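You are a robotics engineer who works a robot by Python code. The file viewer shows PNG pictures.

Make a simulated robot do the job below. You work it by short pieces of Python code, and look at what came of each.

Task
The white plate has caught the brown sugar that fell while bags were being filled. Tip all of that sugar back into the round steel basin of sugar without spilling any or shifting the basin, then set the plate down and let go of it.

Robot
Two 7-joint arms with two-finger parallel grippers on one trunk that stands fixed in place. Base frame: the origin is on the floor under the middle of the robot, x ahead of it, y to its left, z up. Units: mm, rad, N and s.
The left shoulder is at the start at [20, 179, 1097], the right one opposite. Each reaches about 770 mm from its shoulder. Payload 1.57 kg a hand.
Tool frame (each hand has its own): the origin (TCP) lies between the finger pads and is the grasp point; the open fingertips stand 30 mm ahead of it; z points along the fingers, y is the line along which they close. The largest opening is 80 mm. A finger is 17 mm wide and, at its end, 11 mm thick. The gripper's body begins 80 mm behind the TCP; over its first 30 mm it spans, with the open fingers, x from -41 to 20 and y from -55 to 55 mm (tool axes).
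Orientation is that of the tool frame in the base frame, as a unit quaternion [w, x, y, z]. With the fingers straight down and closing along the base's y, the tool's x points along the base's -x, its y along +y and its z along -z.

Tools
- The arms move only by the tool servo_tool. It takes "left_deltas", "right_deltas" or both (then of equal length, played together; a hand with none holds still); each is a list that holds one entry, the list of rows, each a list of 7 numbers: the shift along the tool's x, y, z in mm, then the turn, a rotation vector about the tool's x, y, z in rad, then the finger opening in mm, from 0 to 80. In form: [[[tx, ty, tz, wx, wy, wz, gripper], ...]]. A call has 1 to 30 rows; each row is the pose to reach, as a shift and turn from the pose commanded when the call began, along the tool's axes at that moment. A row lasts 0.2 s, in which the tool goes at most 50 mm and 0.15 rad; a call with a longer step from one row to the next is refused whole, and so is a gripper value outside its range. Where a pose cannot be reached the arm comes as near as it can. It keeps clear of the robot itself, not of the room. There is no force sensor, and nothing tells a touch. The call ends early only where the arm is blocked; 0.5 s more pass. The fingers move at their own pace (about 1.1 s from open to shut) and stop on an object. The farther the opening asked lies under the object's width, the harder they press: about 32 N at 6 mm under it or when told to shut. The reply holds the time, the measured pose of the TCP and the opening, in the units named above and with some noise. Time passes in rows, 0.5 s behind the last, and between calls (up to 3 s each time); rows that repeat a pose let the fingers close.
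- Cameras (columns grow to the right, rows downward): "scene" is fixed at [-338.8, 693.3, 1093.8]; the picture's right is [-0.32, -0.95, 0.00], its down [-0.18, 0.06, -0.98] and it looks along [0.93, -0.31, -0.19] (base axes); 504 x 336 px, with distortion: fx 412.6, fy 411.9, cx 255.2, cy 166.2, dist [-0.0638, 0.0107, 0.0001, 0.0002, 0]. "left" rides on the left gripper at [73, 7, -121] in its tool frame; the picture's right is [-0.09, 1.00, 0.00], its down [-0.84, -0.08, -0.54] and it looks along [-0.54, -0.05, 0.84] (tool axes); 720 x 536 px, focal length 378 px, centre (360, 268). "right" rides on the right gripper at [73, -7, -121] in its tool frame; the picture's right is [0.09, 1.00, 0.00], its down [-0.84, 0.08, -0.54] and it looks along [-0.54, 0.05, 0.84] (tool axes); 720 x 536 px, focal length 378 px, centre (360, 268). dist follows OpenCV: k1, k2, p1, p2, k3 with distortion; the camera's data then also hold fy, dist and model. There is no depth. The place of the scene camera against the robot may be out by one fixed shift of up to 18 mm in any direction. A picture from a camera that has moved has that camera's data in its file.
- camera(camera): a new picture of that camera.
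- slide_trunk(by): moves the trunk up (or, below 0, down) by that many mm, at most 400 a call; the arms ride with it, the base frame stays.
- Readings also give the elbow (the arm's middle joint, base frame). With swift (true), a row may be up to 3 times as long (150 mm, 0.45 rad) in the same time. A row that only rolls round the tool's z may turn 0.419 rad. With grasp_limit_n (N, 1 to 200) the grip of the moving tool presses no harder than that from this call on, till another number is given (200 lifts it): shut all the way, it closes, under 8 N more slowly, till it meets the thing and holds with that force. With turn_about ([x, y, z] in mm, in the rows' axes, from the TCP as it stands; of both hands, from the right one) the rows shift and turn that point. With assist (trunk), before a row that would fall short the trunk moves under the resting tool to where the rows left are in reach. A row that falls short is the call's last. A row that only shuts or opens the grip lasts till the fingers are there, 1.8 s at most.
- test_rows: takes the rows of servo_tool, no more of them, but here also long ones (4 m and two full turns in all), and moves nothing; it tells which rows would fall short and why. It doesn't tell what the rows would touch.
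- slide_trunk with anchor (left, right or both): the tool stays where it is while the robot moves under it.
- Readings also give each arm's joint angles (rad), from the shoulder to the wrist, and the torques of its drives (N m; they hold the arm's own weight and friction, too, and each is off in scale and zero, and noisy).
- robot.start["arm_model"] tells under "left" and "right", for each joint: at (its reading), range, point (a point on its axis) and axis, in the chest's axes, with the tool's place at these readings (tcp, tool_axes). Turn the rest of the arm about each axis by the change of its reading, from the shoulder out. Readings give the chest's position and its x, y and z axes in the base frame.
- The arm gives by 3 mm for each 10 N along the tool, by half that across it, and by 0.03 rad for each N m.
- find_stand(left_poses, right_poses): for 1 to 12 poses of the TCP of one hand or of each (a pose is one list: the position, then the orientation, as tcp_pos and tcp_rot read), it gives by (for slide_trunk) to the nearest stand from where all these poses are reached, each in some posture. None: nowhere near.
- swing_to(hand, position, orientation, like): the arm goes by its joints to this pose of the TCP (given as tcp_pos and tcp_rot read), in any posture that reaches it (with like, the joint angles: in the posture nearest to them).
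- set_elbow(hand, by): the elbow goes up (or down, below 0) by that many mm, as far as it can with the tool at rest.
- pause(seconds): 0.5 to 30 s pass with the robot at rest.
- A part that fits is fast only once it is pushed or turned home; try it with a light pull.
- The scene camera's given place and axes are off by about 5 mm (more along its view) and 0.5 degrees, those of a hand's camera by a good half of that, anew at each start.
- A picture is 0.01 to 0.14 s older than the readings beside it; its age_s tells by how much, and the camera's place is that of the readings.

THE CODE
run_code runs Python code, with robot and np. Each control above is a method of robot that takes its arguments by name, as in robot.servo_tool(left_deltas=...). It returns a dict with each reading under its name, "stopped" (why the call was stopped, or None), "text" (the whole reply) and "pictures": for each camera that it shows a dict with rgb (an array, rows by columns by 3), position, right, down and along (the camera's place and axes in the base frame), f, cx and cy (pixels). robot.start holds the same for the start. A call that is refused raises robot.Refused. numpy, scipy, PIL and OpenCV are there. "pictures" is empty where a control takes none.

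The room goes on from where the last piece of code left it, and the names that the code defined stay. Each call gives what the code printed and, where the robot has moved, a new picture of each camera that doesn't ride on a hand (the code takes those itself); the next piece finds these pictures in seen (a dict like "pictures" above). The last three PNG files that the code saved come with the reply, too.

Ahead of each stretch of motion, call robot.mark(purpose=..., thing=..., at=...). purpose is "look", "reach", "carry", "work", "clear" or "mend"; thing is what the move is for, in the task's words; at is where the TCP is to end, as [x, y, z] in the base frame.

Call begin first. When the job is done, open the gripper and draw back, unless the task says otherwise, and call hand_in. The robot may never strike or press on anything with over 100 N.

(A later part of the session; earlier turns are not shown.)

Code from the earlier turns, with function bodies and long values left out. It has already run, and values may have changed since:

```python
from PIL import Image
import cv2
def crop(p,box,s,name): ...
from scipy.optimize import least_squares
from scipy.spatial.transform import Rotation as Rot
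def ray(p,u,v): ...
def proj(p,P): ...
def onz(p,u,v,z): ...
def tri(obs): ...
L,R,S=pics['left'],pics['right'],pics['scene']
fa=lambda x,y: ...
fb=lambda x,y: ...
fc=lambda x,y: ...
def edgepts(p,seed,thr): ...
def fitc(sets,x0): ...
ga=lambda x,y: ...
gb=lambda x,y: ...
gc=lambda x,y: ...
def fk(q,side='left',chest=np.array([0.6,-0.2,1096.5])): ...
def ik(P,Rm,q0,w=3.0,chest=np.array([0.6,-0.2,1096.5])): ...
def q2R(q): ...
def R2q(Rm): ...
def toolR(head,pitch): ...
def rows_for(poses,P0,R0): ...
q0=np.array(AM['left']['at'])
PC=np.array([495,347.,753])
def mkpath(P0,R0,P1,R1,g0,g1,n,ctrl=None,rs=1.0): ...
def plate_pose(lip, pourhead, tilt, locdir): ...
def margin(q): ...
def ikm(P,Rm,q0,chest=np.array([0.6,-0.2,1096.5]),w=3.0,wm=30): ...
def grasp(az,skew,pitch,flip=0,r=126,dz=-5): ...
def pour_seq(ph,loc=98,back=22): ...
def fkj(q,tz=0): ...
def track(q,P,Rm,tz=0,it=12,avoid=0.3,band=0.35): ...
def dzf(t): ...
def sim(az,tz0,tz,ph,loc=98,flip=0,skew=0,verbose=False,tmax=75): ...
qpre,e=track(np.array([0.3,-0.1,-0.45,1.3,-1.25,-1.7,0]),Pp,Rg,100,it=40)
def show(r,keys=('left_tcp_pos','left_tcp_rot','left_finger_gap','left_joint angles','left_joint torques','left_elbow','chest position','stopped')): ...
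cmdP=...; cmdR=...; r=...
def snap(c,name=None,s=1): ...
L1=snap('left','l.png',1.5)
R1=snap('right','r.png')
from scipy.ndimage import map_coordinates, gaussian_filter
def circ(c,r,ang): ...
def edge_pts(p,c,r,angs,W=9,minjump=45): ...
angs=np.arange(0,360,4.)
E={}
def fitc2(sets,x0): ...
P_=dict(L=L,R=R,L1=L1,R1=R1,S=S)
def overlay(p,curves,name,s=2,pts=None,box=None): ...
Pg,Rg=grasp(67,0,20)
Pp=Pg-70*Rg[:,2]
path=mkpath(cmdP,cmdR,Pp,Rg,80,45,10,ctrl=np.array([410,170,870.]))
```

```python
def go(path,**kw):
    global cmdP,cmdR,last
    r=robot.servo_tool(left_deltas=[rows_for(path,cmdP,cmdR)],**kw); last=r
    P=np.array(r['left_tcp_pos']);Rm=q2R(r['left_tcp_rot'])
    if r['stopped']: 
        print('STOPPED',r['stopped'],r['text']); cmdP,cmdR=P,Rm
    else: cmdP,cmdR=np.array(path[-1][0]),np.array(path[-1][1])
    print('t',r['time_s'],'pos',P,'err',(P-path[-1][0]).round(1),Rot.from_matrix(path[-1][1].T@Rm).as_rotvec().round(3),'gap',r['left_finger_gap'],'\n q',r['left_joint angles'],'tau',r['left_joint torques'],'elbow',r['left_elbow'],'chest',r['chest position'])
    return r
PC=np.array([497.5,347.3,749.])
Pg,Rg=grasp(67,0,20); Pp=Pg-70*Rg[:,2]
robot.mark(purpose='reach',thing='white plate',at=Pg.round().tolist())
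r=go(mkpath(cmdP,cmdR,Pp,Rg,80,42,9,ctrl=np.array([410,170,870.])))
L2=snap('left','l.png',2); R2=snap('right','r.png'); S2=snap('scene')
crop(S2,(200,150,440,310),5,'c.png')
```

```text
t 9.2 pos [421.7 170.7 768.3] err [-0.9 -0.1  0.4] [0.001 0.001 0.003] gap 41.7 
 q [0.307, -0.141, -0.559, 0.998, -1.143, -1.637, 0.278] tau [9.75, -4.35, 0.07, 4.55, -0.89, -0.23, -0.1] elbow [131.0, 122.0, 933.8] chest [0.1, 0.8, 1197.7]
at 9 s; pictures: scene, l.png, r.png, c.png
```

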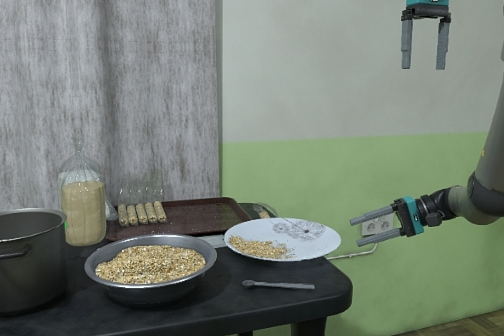

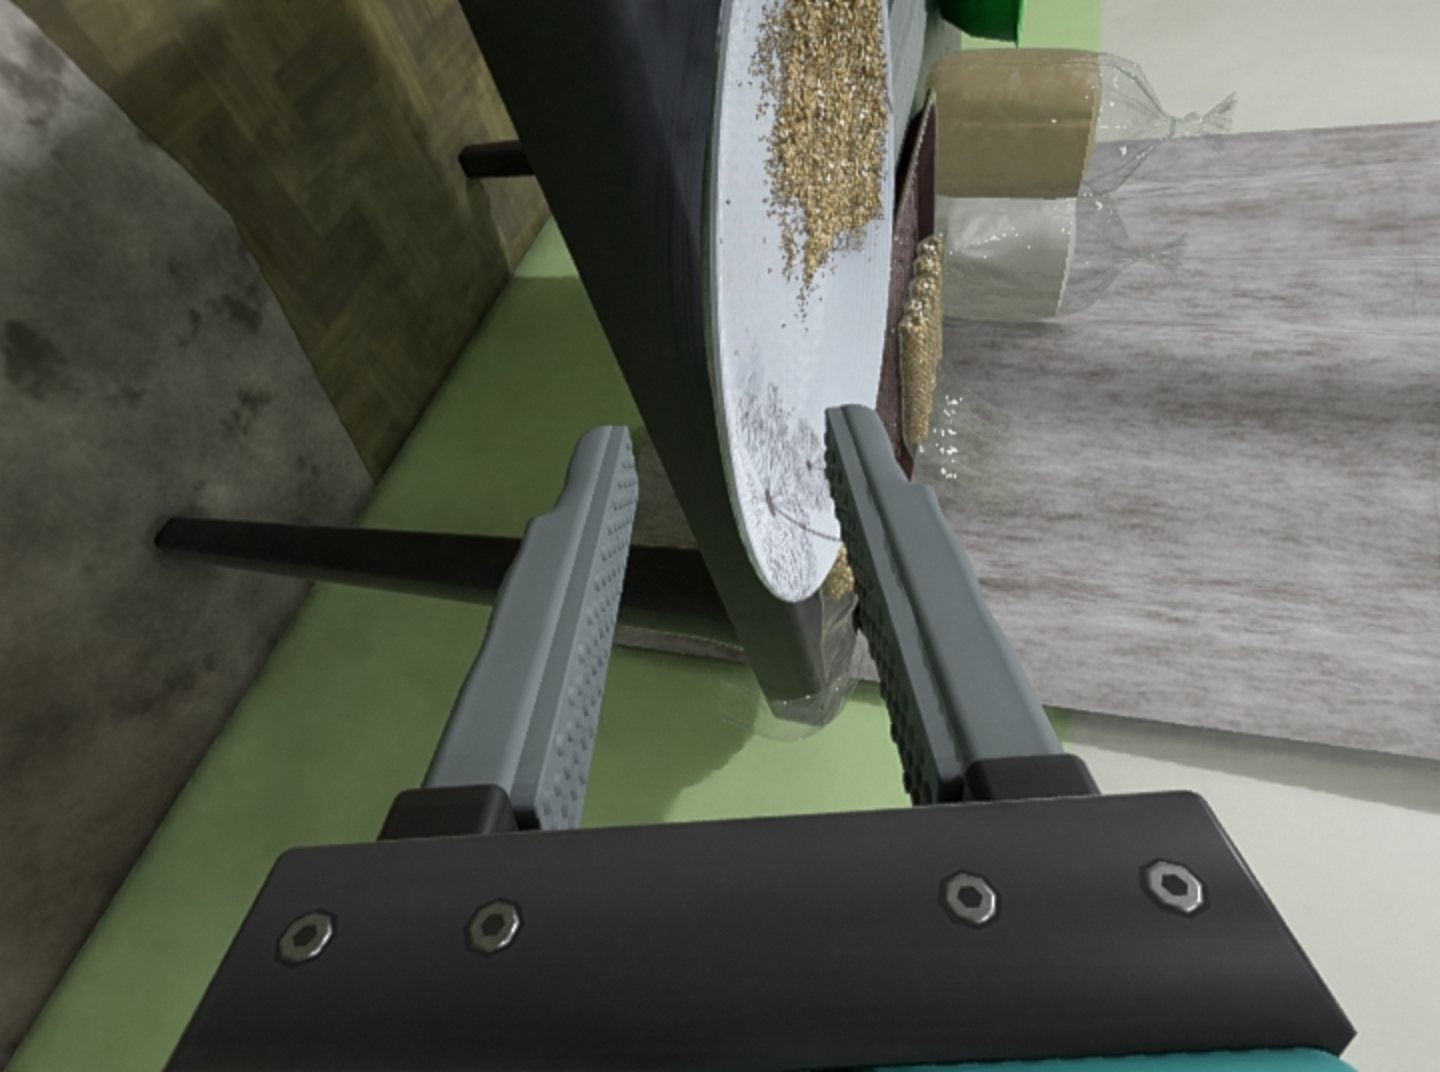

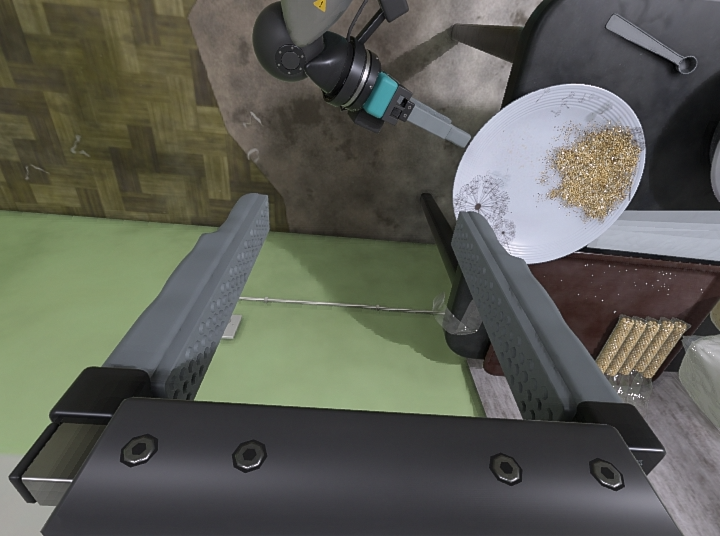

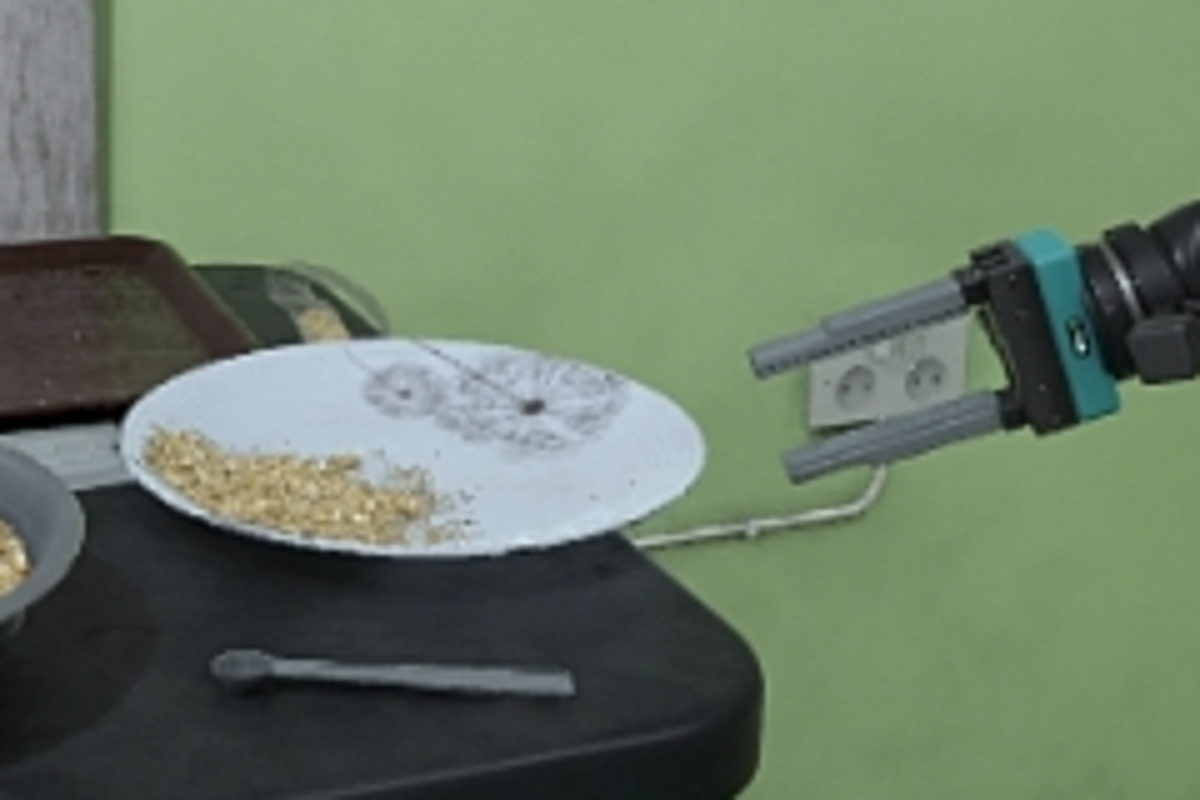

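```python
crop(L2,(270,170,470,330),7,'a.png')
crop(L1,(230,180,380,300),8,'b.png')
overlay(L2,[(circ(PC,135,np.arange(0,360,1.)),(255,0,0)),(np.c_[np.arange(300,800,5.),np.full(100,277),np.full(100,724)],(255,255,0))],'c.png',4,box=(240,0,520,340))
```

```text
at 9 s; pictures: a.png, b.png, c.png
```

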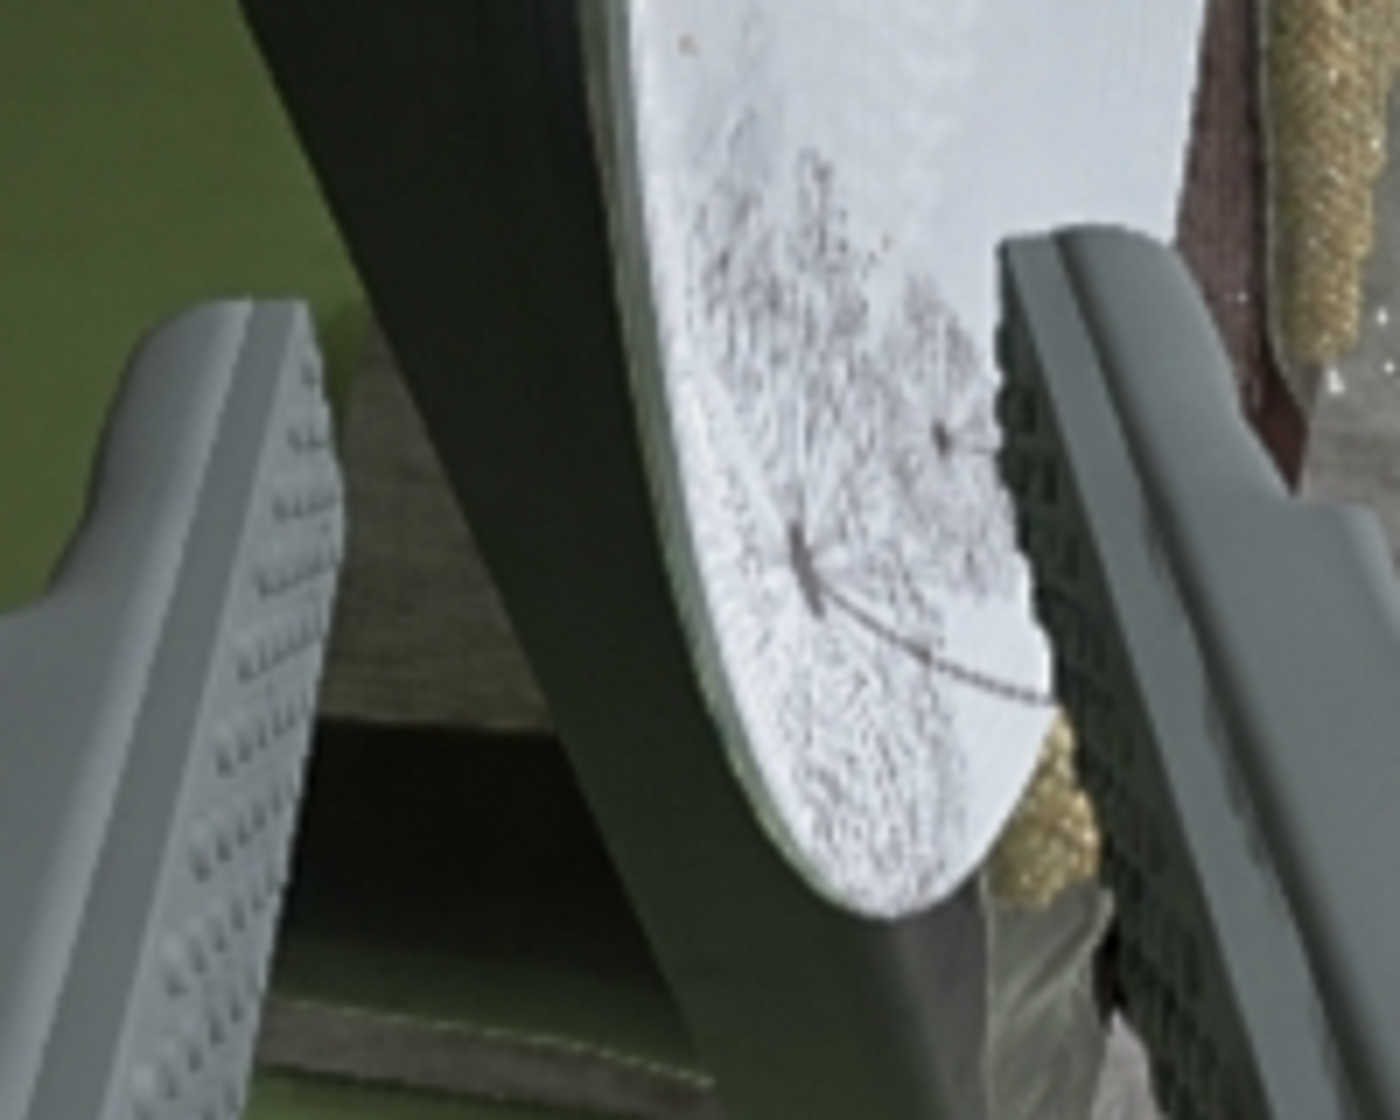

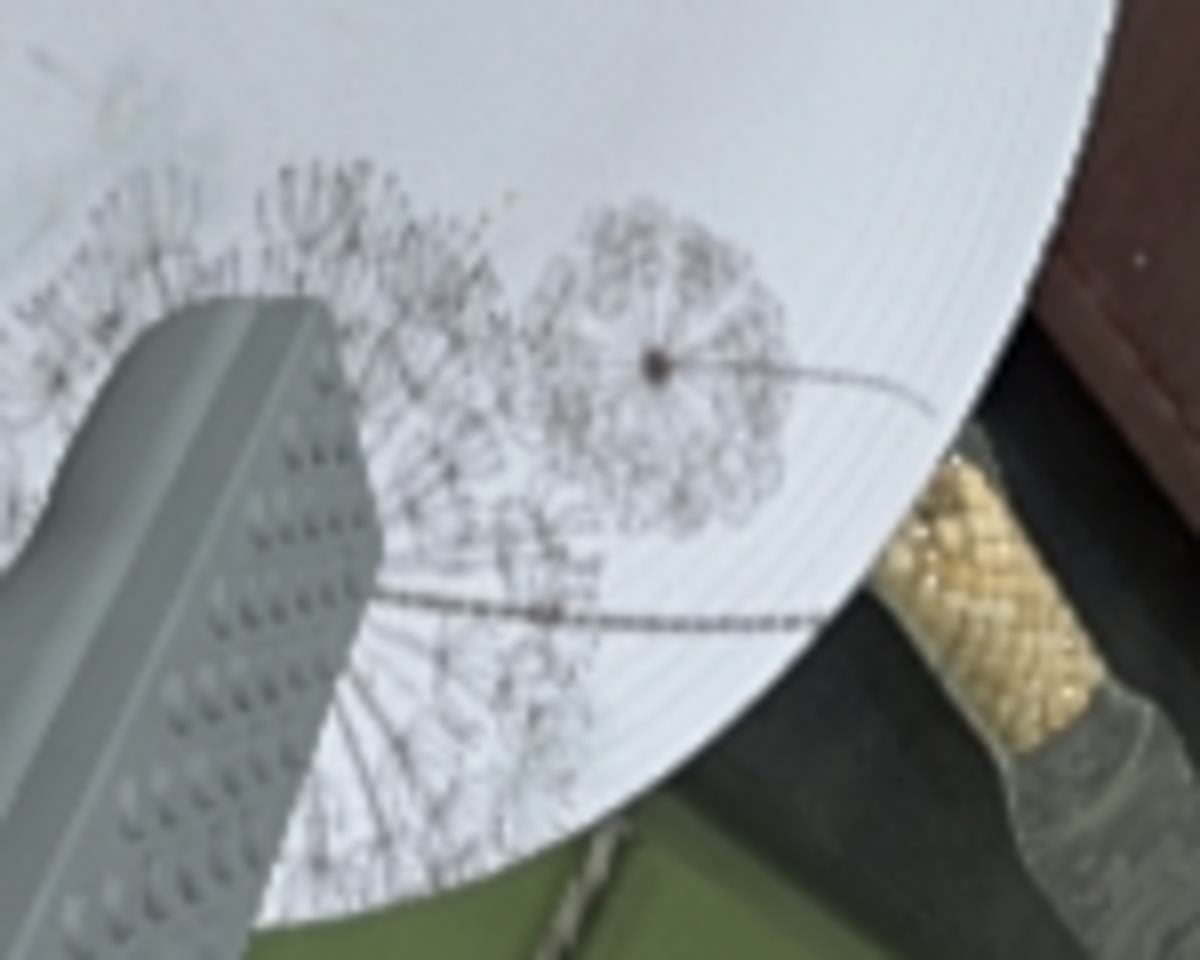

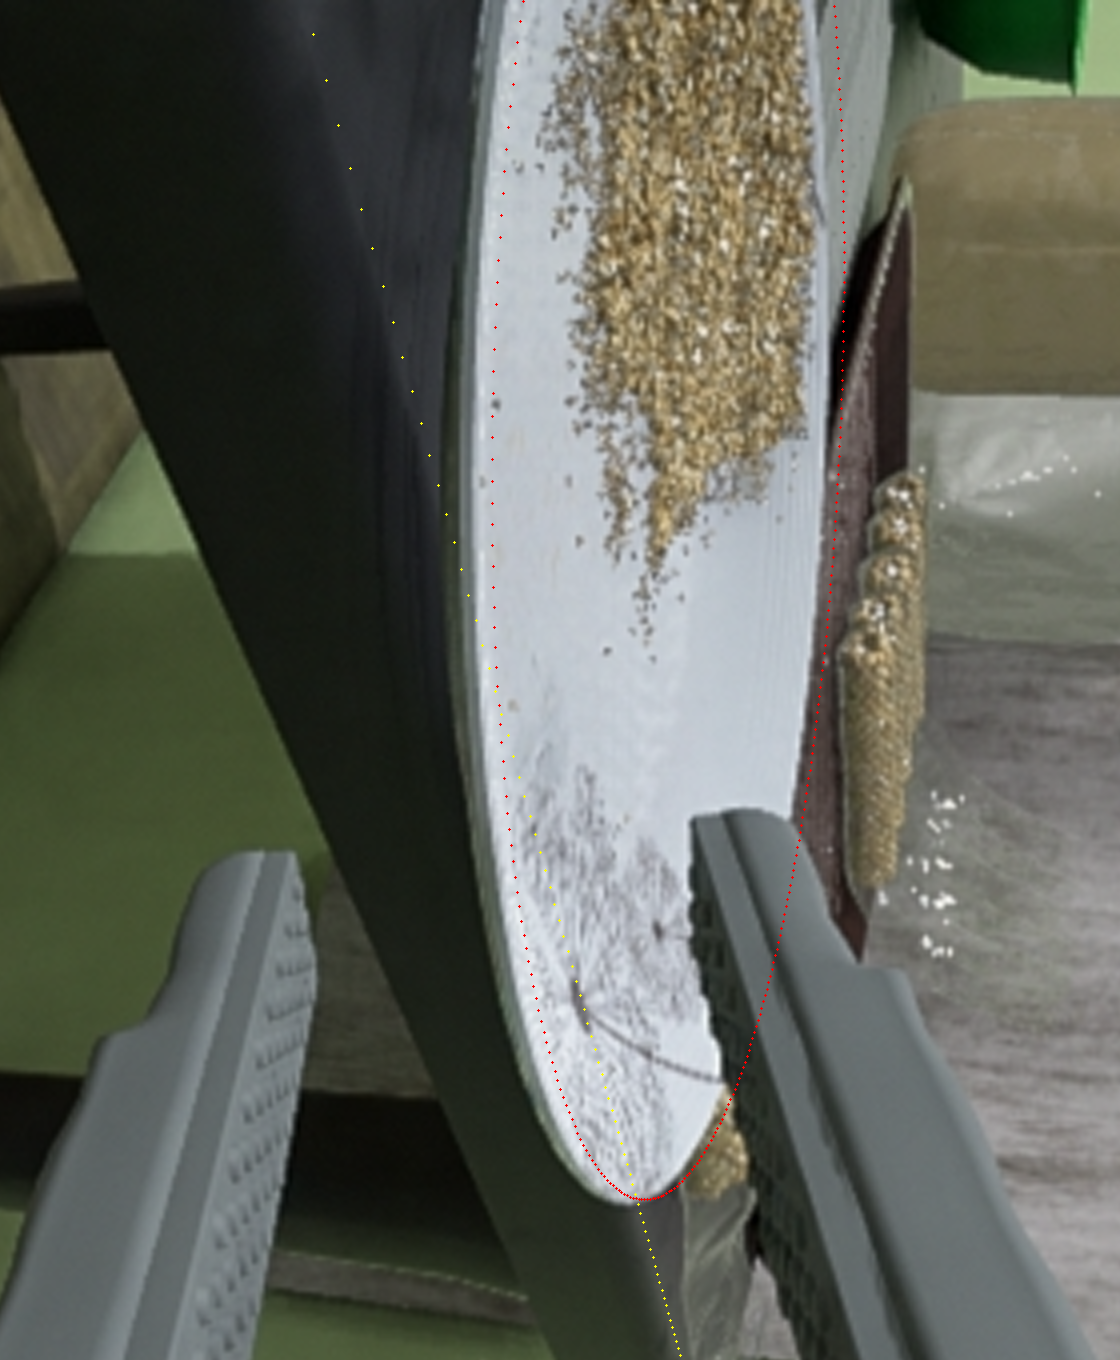

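```python
ha=lambda x,y:(270+x/7-.5,170+y/7-.5)
hb=lambda x,y:(230+x/8-.5,180+y/8-.5)
Pm=np.array(last['left_tcp_pos']);Rm_=q2R(last['left_tcp_rot'])
for t in ([8.5,-20.85,30],[-8.5,-20.85,30],[8.5,20.85,30],[-8.5,20.85,30]):
    print(t,((proj(L2,Pm+Rm_@np.array(t))[0]+.5-[270,170])*7).round())
def corr(p,x):
    B=np.c_[p['right'],p['down'],p['along']]; B2=B@Rot.from_rotvec(x[3:6]).as_matrix()
    q=dict(p); q['position']=p['position']+B@x[:3]; q['right'],q['down'],q['along']=B2.T; return q
E['L2']=[uv for uv in edge_pts(L2,np.array([497.5,347.3,746]),135,np.arange(0,360,3.),W=5,minjump=50) if not(uv[0]>405 and 195<uv[1]<275)]
feat=[[(0,fa(284,719)),(2,ha(805,570))],[(0,fa(465,813)),(1,hb(656,367)),(2,ha(941,438))],[(0,fa(424,937)),(1,hb(822,620)),(2,ha(1058,703))]]
def rimres(p,pts,c,r):
    C=proj(p,circ(c,r,np.arange(0,360.6,.5))); out=[]
    for uv in pts:
        k=min(np.argmin(np.linalg.norm(C-uv,axis=1)),len(C)-2); t=C[k+1]-C[k];t/=np.linalg.norm(t);d=np.array(uv)-C[k]
        out.append(t[0]*d[1]-t[1]*d[0])
    return out
def res(x):
    cams=[corr(p,x[:6]) for p in (L,L1,L2)]; out=[]
    for p,n in zip(cams,('L','L1','L2')): out+=[0.5*v for v in rimres(p,E[n],x[6:9],x[9])]
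    for i,f in enumerate(feat):
        for k,uv in f: out+=list(proj(cams[k],x[10+3*i:13+3*i])[0]-uv)
    a=proj(cams[2],Pm+Rm_@np.array([x[19],-20.85,30]))[0]-ha(303,302); b=proj(cams[2],Pm+Rm_@np.array([x[19],20.85,30]))[0]-ha(1002,243)
    out+=list(a)+list(b)+[(x[19]-8)/1.]
    out+=list(x[:3]/3)+list(x[3:6]/0.006)
    return np.array(out)
x0=np.r_[np.zeros(6),497.5,347.3,746,135,545,265,735,585,318,735,620,290,746,8]
s=least_squares(res,x0,loss='soft_l1',f_scale=1.0,x_scale=np.r_[1,1,1,.003,.003,.003,np.ones(14)]); X=s.x
print('cam',X[:3].round(1),X[3:6].round(4),'plate',X[6:10].round(1),'med',np.median(np.abs(s.fun)).round(2),s.fun[-25:].round(1))
for i in range(3):
    F=X[10+3*i:13+3*i]; print(F.round(1),'r',np.hypot(*(F[:2]-X[6:8])).round(1),'dz',(F[2]-X[8]).round(1))
CL=X[:6].copy(); PC=X[6:9].copy(); PR=X[9]
Lc,L1c,L2c=[corr(p,CL) for p in (L,L1,L2)]
# profile along the big stem: curve in L (top view) against curve in L2
stemL=np.array([fa(*q) for q in [(284,719),(310,757),(340,803),(370,850),(400,897),(424,937)]])
stem2=np.array([ha(*q) for q in [(805,570),(835,598),(880,632),(925,657),(970,678),(1015,693),(1058,703)]])
def densify(c,n=200):
    t=np.linspace(0,len(c)-1,n); return np.c_[np.interp(t,range(len(c)),c[:,0]),np.interp(t,range(len(c)),c[:,1])]
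D=densify(stemL)
for uv in stem2:
    best=min((tri([(Lc,*d),(L2c,*uv)]) for d in D),key=lambda t:t[1][0]); F=best[0]
    print(F,'r',np.hypot(*(F[:2]-PC[:2])).round(1),'dz',(F[2]-PC[2]).round(1),best[1])
overlay(L2c,[(circ(PC,PR,np.arange(0,360,1.)),(255,0,0))],'c.png',4,E['L2'],box=(240,0,520,340))
crop(L1,(110,0,260,200),6,'b.png')
```

```text
[8.5, -20.85, 30] [303. 246.]
[-8.5, -20.85, 30] [345. 489.]
[8.5, 20.85, 30] [984. 188.]
[-8.5, 20.85, 30] [989. 437.]
cam [-0.9 -2.3 -0.7] [-0.0036  0.003   0.0036] plate [499.4 348.5 745.9 135.5] med 0.13 [-0.  -0.1 -0.   0.1 -0.1 -0.3  0.1  0.2  0.2 -0.1 -0.1 -0.2  0.2  0.3
  1.7 -0.3 -1.8 -0.2 -1.1 -0.3 -0.8 -0.2 -0.6  0.5  0.6]
[546.8 263.  730.8] r 97.8 dz -15.1
[588.5 316.2 729.5] r 94.8 dz -16.4
[625.2 299.3 745.6] r 135.2 dz -0.3
[547.4 263.4 730.6] r 97.7 dz -15.3 [0.0, 0.0]
[559.9 268.6 730.8] r 100.3 dz -15.1 [0.0, 0.0]
[576.2 275.5 732.2] r 106.0 dz -13.7 [0.0, 0.0]
[590.4 281.9 734.6] r 112.8 dz -11.3 [0.0, 0.0]
[603.5 288.  737.7] r 120.4 dz -8.2 [0.0, 0.0]
[614.7 293.6 741.5] r 127.7 dz -4.4 [0.0, 0.0]
[623.  298.2 745.8] r 133.5 dz -0.1 [0.0, 0.0]
at 9 s; pictures: c.png, b.png
```

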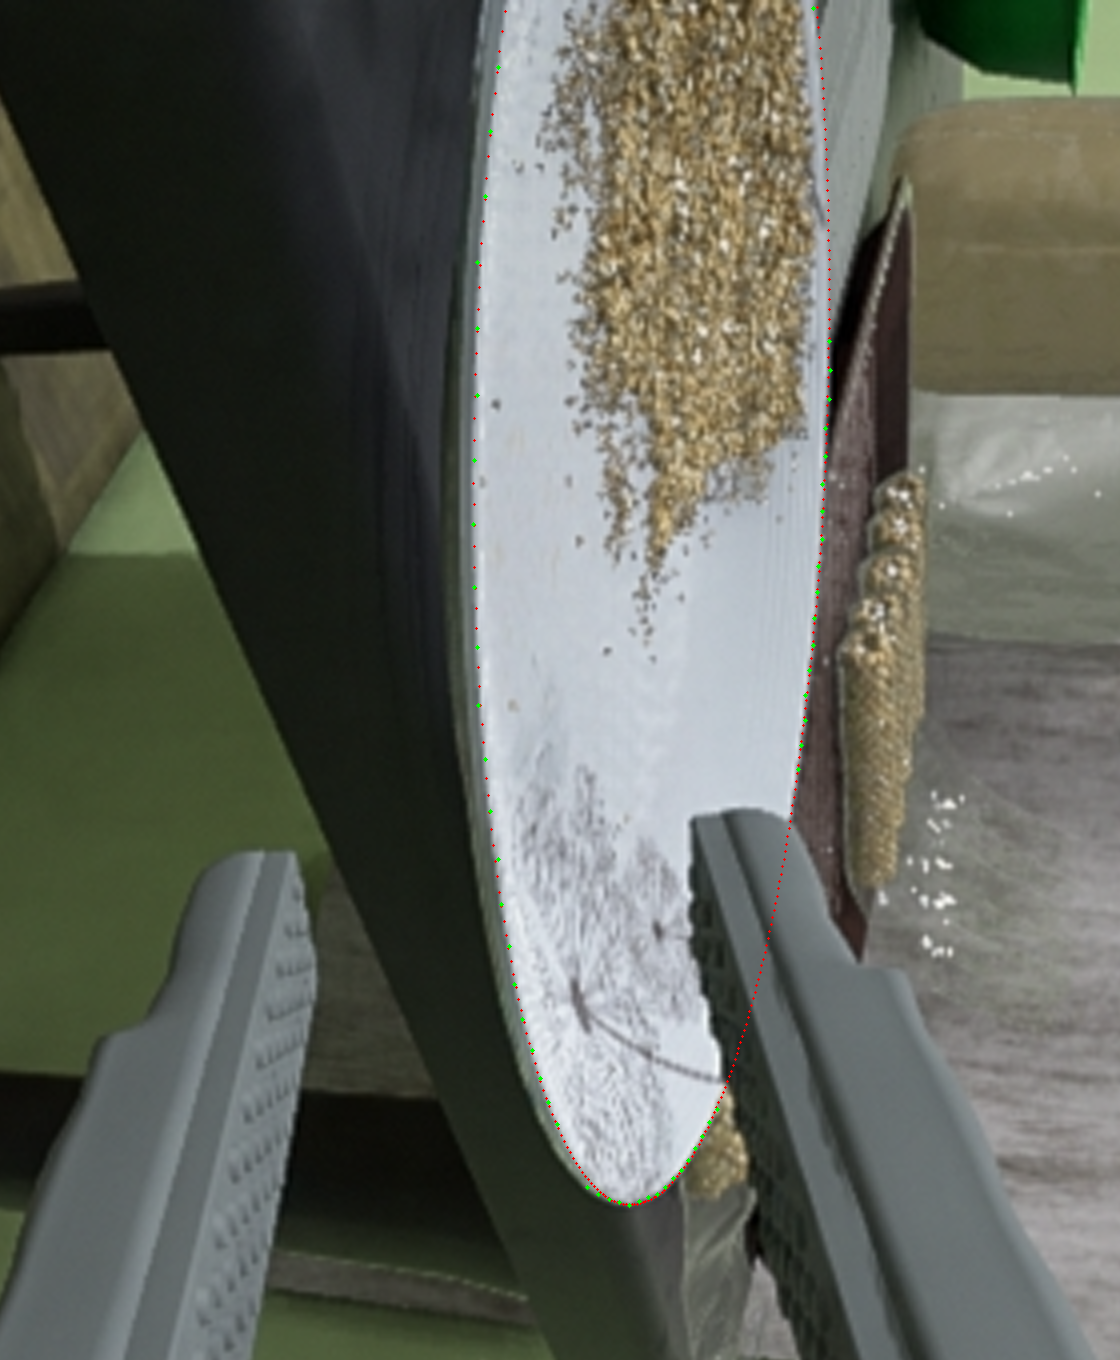

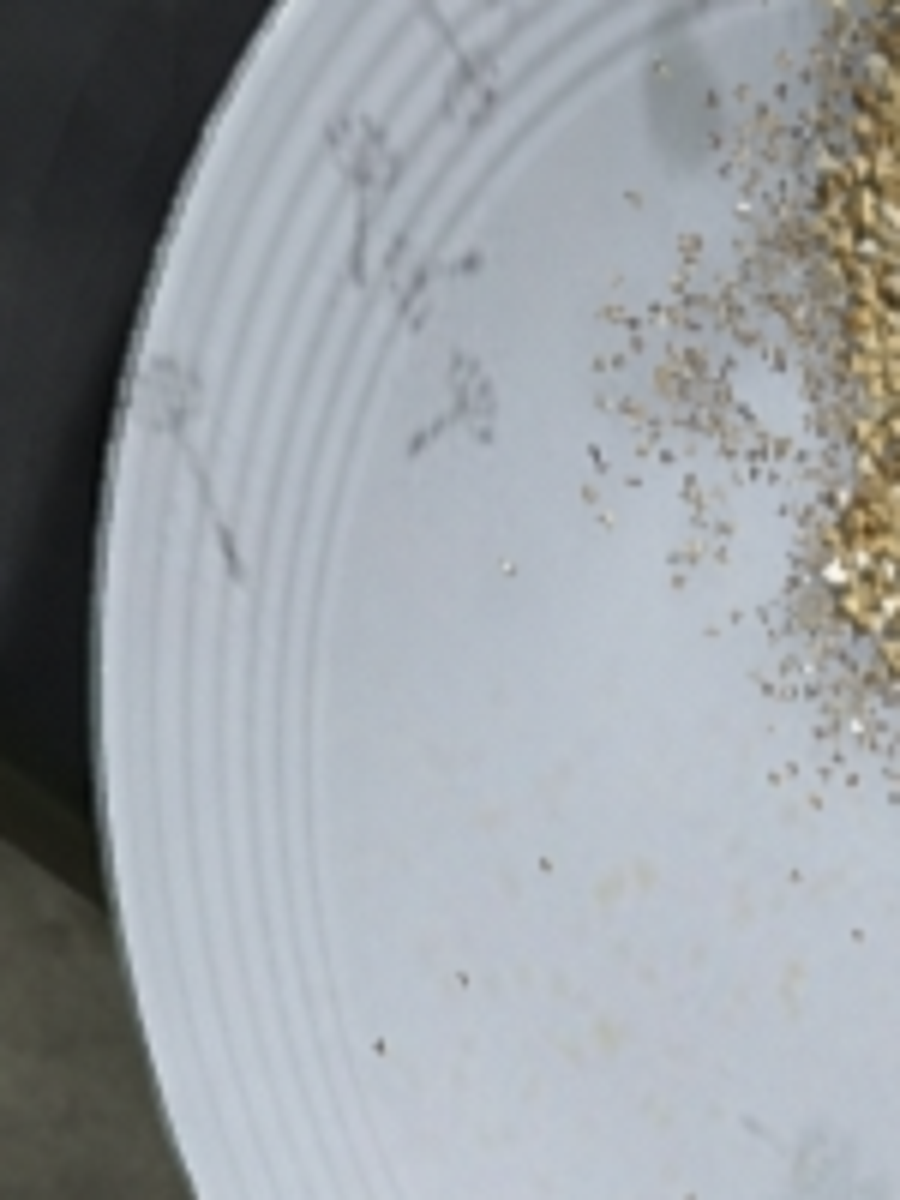

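```python
for z in (710,720): print('edge from above',[onz(Lc,*q,z).round(1) for q in [fa(215,0),fa(245,190),fa(370,930)]])
# lower skirt silhouette as a line from two views
def plane(p,a,b):
    o,d1=ray(p,*a);_,d2=ray(p,*b);n=np.cross(d1,d2);n/=np.linalg.norm(n);return n,n@o
n1,d1=plane(L1c,(0,60),(125,147)); n2,d2=plane(L2c,ha(240,0),ha(735,1120))
for x in (400,460,520): 
    print('skirt',x,np.linalg.solve(np.array([n1[1:],n2[1:]]),[d1-n1[0]*x,d2-n2[0]*x]).round(1))
Pg,Rg=grasp(67,0,23,r=123.7,dz=-6.1); print(Pg)
print('lower tip corners',[(Pg+Rg@np.array([x,y,30])).round(1) for x in(-8.5,8.5) for y in (-2.6,-13.6)])
path=mkpath(cmdP,cmdR,Pg,Rg,42,22,8,ctrl=Pg-45*Rg[:,2],rs=0.6)
print(robot.test_rows(left_deltas=[rows_for(path,cmdP,cmdR)])['text'])
```

```text
edge from above [array([337.9, 275.5, 710. ]), array([387.8, 275.1, 710. ]), array([647.5, 276.1, 710. ])]
edge from above [array([336.3, 277. , 720. ]), array([385.1, 276.6, 720. ]), array([640. , 277.6, 720. ])]
skirt 400 [276.3 680.1]
skirt 460 [278. 679.]
skirt 520 [279.6 677.8]
[451.04352224 234.66660633 739.79253316]
lower tip corners [array([469.3, 255.8, 725.7]), array([467.6, 251.9, 715.6]), array([453.6, 262.5, 725.7]), array([451.9, 258.5, 715.6])]
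every row is in reach
at 9 s; pictures: scene
```

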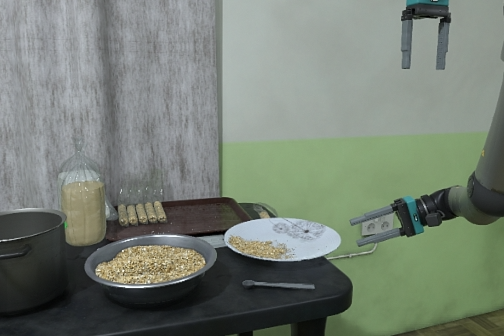

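```python
robot.mark(purpose='reach',thing='white plate',at=Pg.round().tolist())
r=go(path)
L3=corr(snap('left'),CL); S3=snap('scene'); R3=snap('right')
Pm=np.array(r['left_tcp_pos']);Rm_=q2R(r['left_tcp_rot'])
overlay(L3,[(circ(PC,PR,np.arange(0,360,1.)),(255,0,0))],'a.png',3,box=(200,0,560,440))
crop(S3,(270,180,410,280),8,'c.png'); crop(R3,(400,60,660,280),4,'b.png')
```

```text
t 11.3 pos [450.9 235.2 740. ] err [-0.1  0.5  0.2] [-0.001  0.003 -0.004] gap 22.2 
 q [0.374, -0.047, -0.476, 0.885, -1.049, -1.461, 0.316] tau [9.65, -1.93, 0.74, 4.79, -0.73, -0.12, -0.13] elbow [151.6, 152.5, 935.4] chest [0.1, 0.8, 1197.7]
at 11 s; pictures: scene, a.png, c.png, b.png
```

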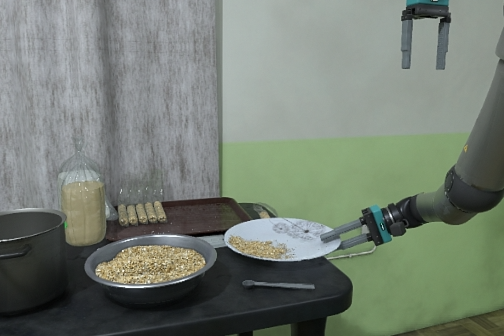

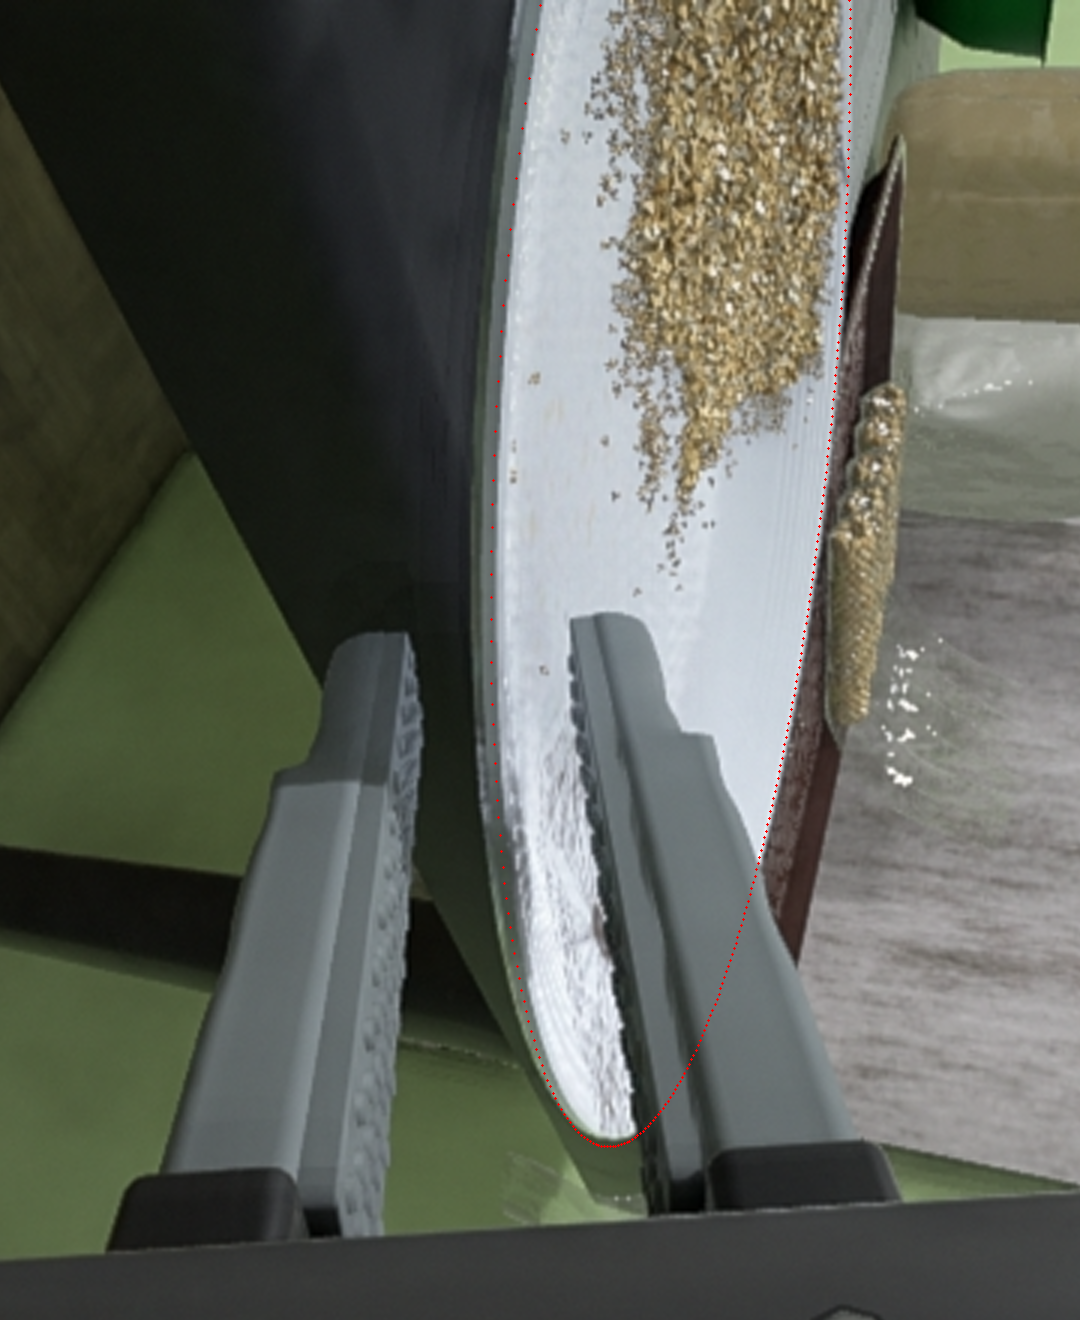

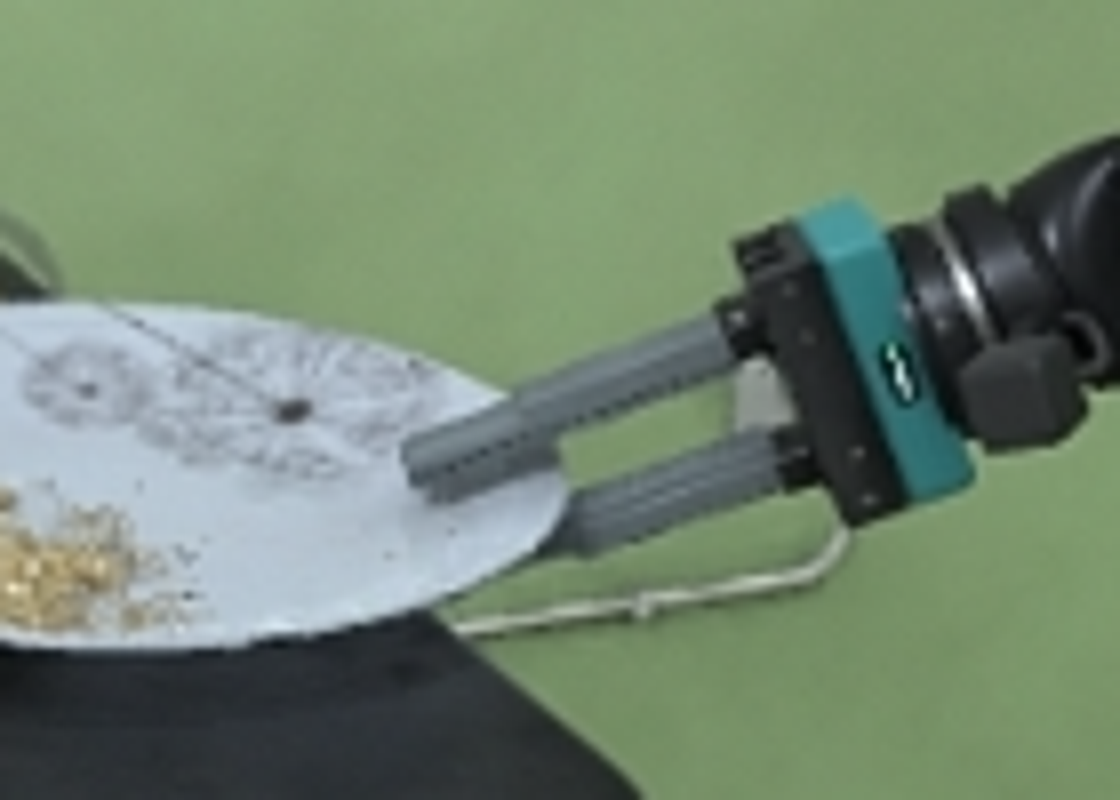

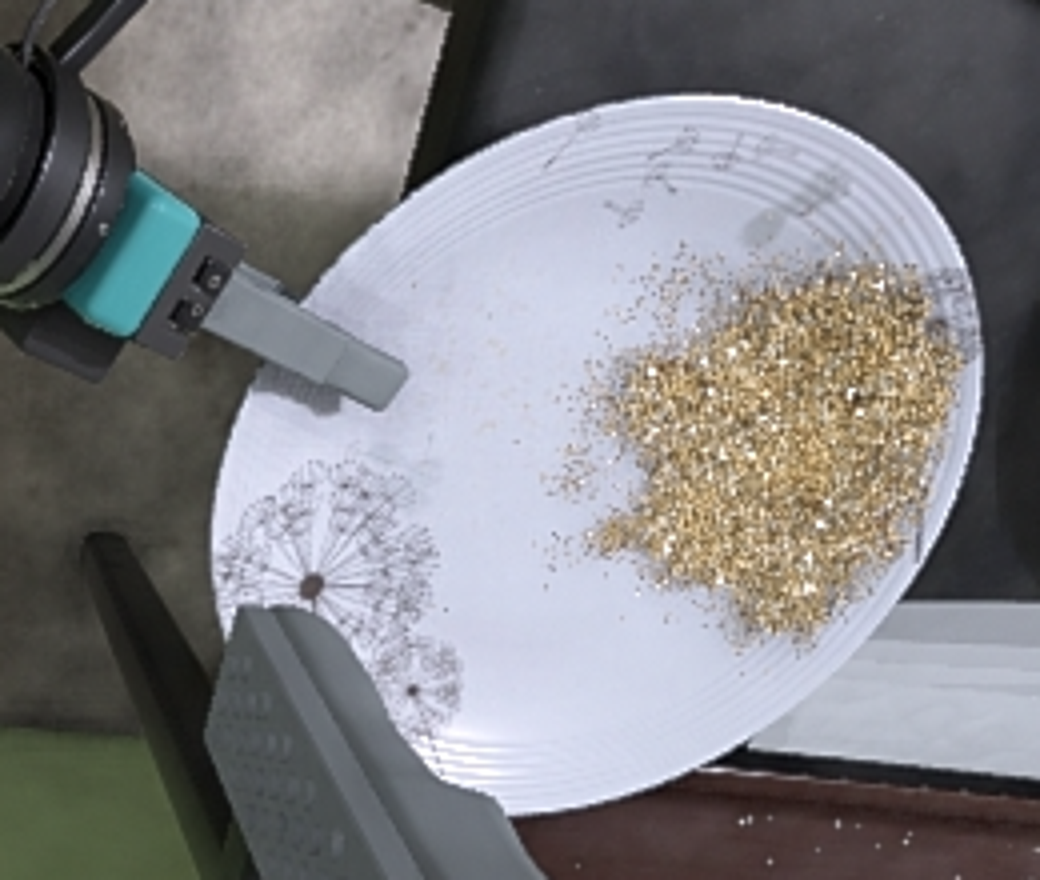

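```python
r=go([(cmdP,cmdR,g) for g in (15,10,6.4,3.2,0)])
L4=corr(snap('left'),CL); S4=snap('scene'); R4=snap('right')
overlay(L4,[(circ(PC,PR,np.arange(0,360,1.)),(255,0,0))],'a.png',3,box=(200,0,560,440))
crop(S4,(210,180,410,290),6,'c.png'); crop(R4,(400,60,660,280),4,'b.png')
```

```text
t 13.1 pos [450.7 235.5 740.4] err [-0.3  0.8  0.6] [-0.005  0.003  0.012] gap 5.0 
 q [0.374, -0.047, -0.48, 0.88, -1.052, -1.463, 0.305] tau [8.49, -3.49, 0.56, 4.67, 0.14, 0.16, 0.22] elbow [149.7, 153.4, 935.0] chest [0.0, 0.9, 1197.7]
at 13 s; pictures: scene, a.png, c.png, b.png
```

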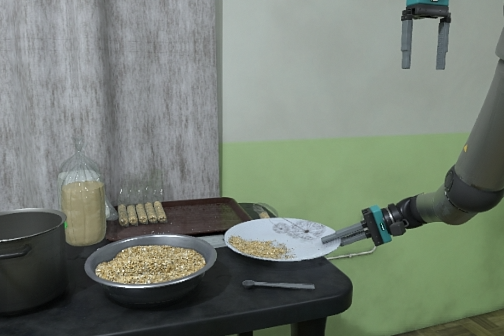

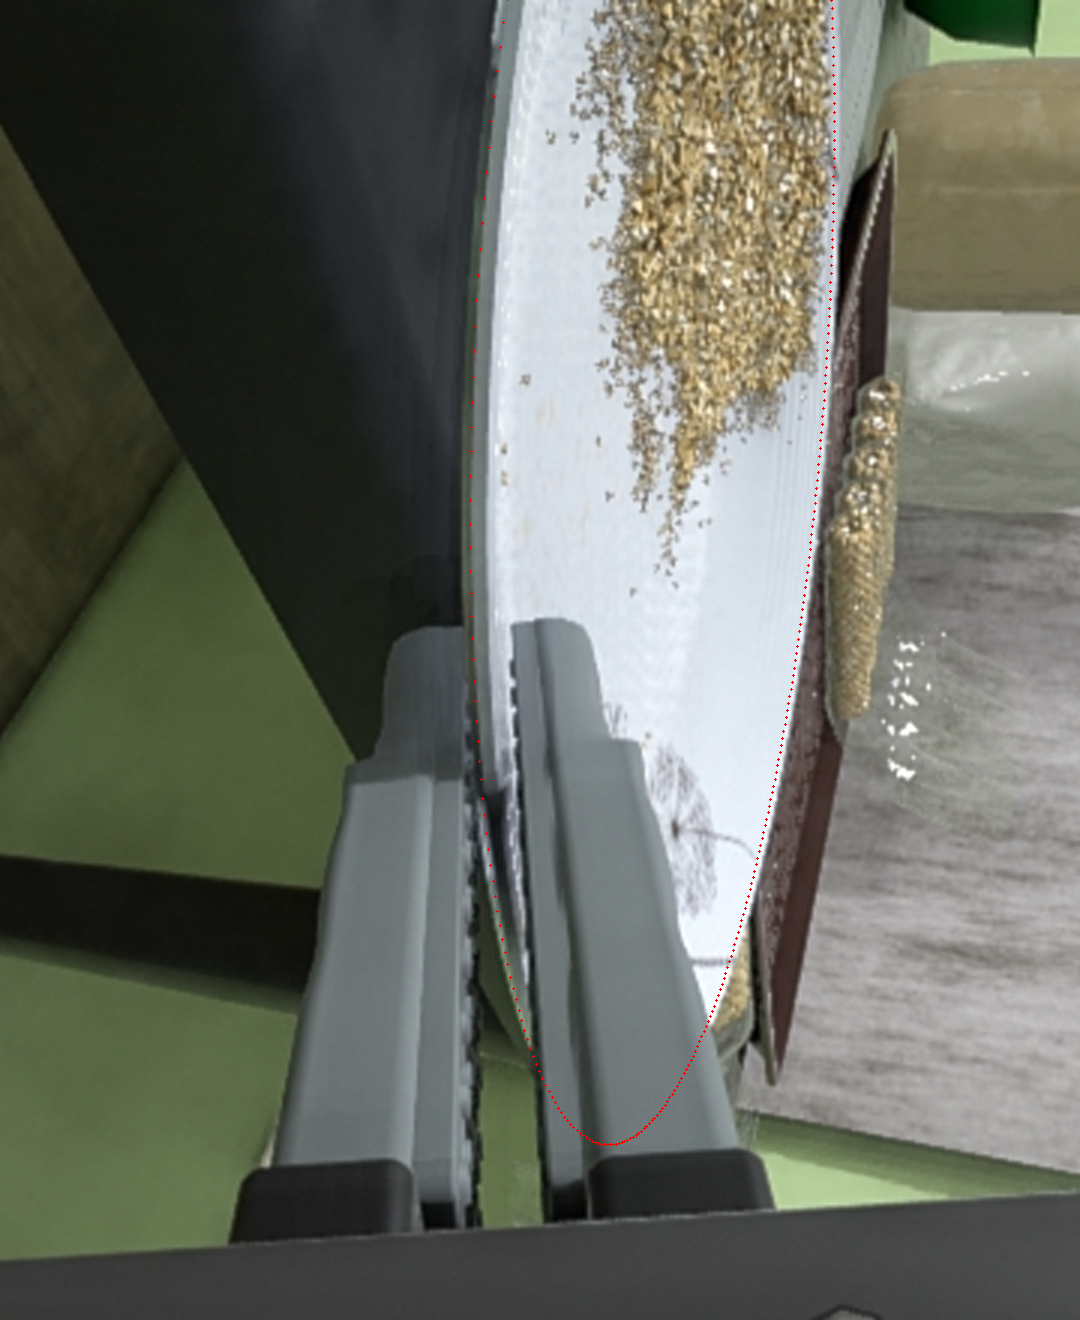

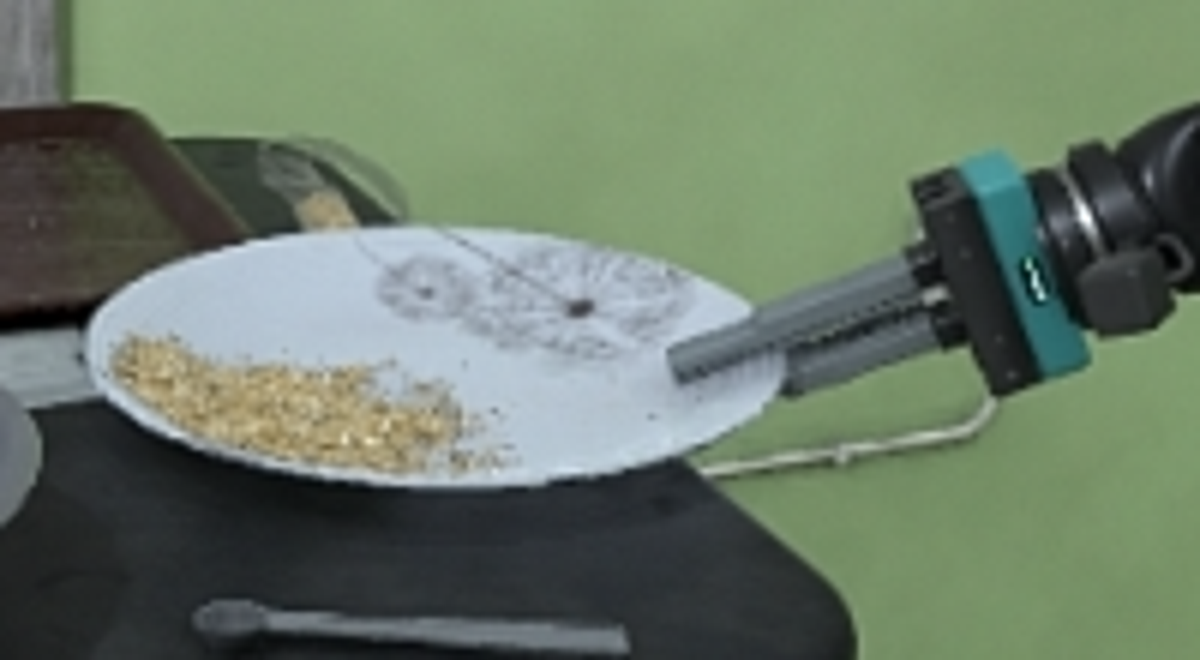

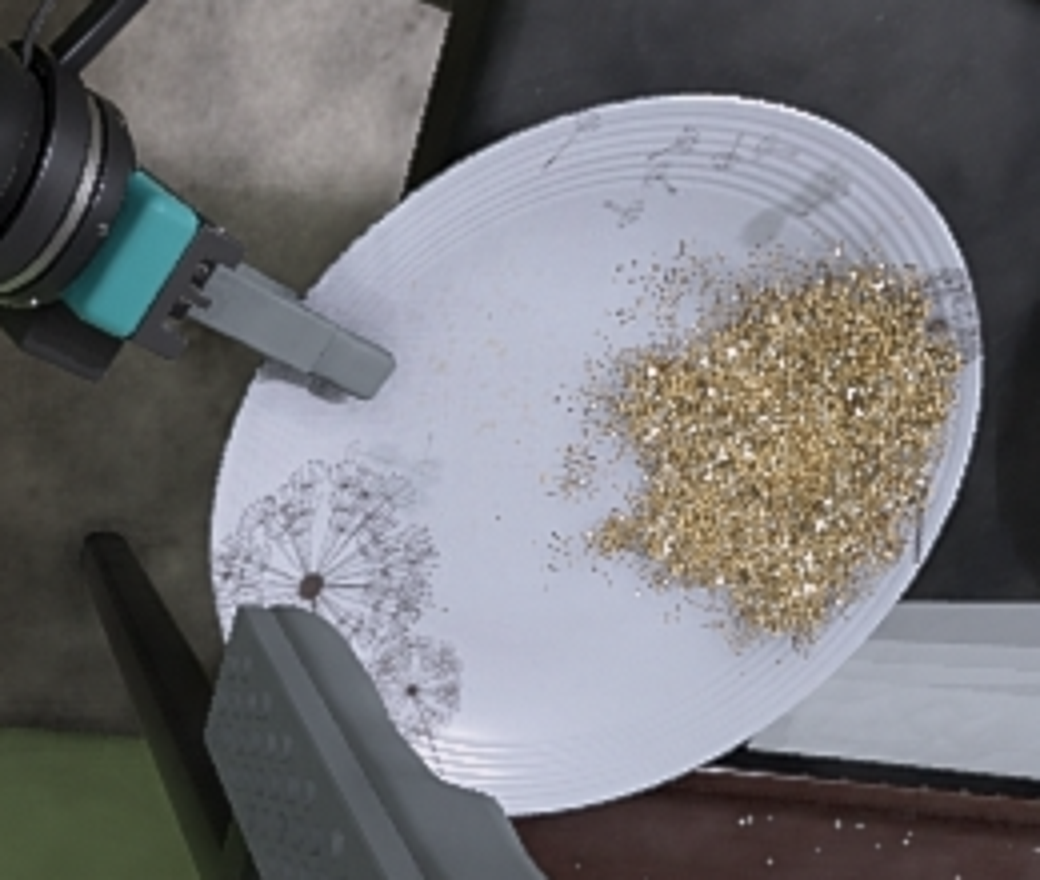

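```python
robot.mark(purpose='carry',thing='white plate',at=[451,235,845])
Pg0,Rg0=cmdP.copy(),cmdR.copy()
ax=np.array([-np.sin(np.radians(90)),np.cos(np.radians(90)),0])
R1_=Rot.from_rotvec(-ax*np.radians(2.5)).as_matrix()@cmdR
r=go(mkpath(cmdP,cmdR,cmdP+[0,0,18],R1_,0,0,7))
L5=corr(snap('left'),CL); S5=snap('scene'); R5=snap('right')
def held(r):
    P=np.array(r['left_tcp_pos']);Rm=q2R(r['left_tcp_rot']); return P+Rm@cT, Rm@RT
RT=Rg0.T; cT=Rg0.T@(PC-Pg0)
def rim3(c,Rp,ang=np.arange(0,360,1.)): return c+circ([0,0,0],PR,ang)@Rp.T
c,Rp=held(r)
overlay(L5,[(rim3(c,Rp),(255,0,0))],'a.png',3,box=(200,0,560,440))
overlay(S5,[(rim3(c,Rp)[::4],(255,0,0))],'c.png',6,box=(210,170,410,290)); crop(R5,(400,60,680,280),4,'b.png')
```

```text
t 15.2 pos [449.8 234.3 756.8] err [-1.2 -0.4 -1. ] [ 0.002  0.001 -0.001] gap 5.0 
 q [0.363, -0.04, -0.49, 0.939, -1.072, -1.504, 0.265] tau [13.37, -1.7, 0.14, 5.69, -2.65, -0.69, -0.12] elbow [147.5, 152.6, 935.3] chest [0.4, 1.1, 1197.7]
at 15 s; pictures: scene, a.png, c.png, b.png
```

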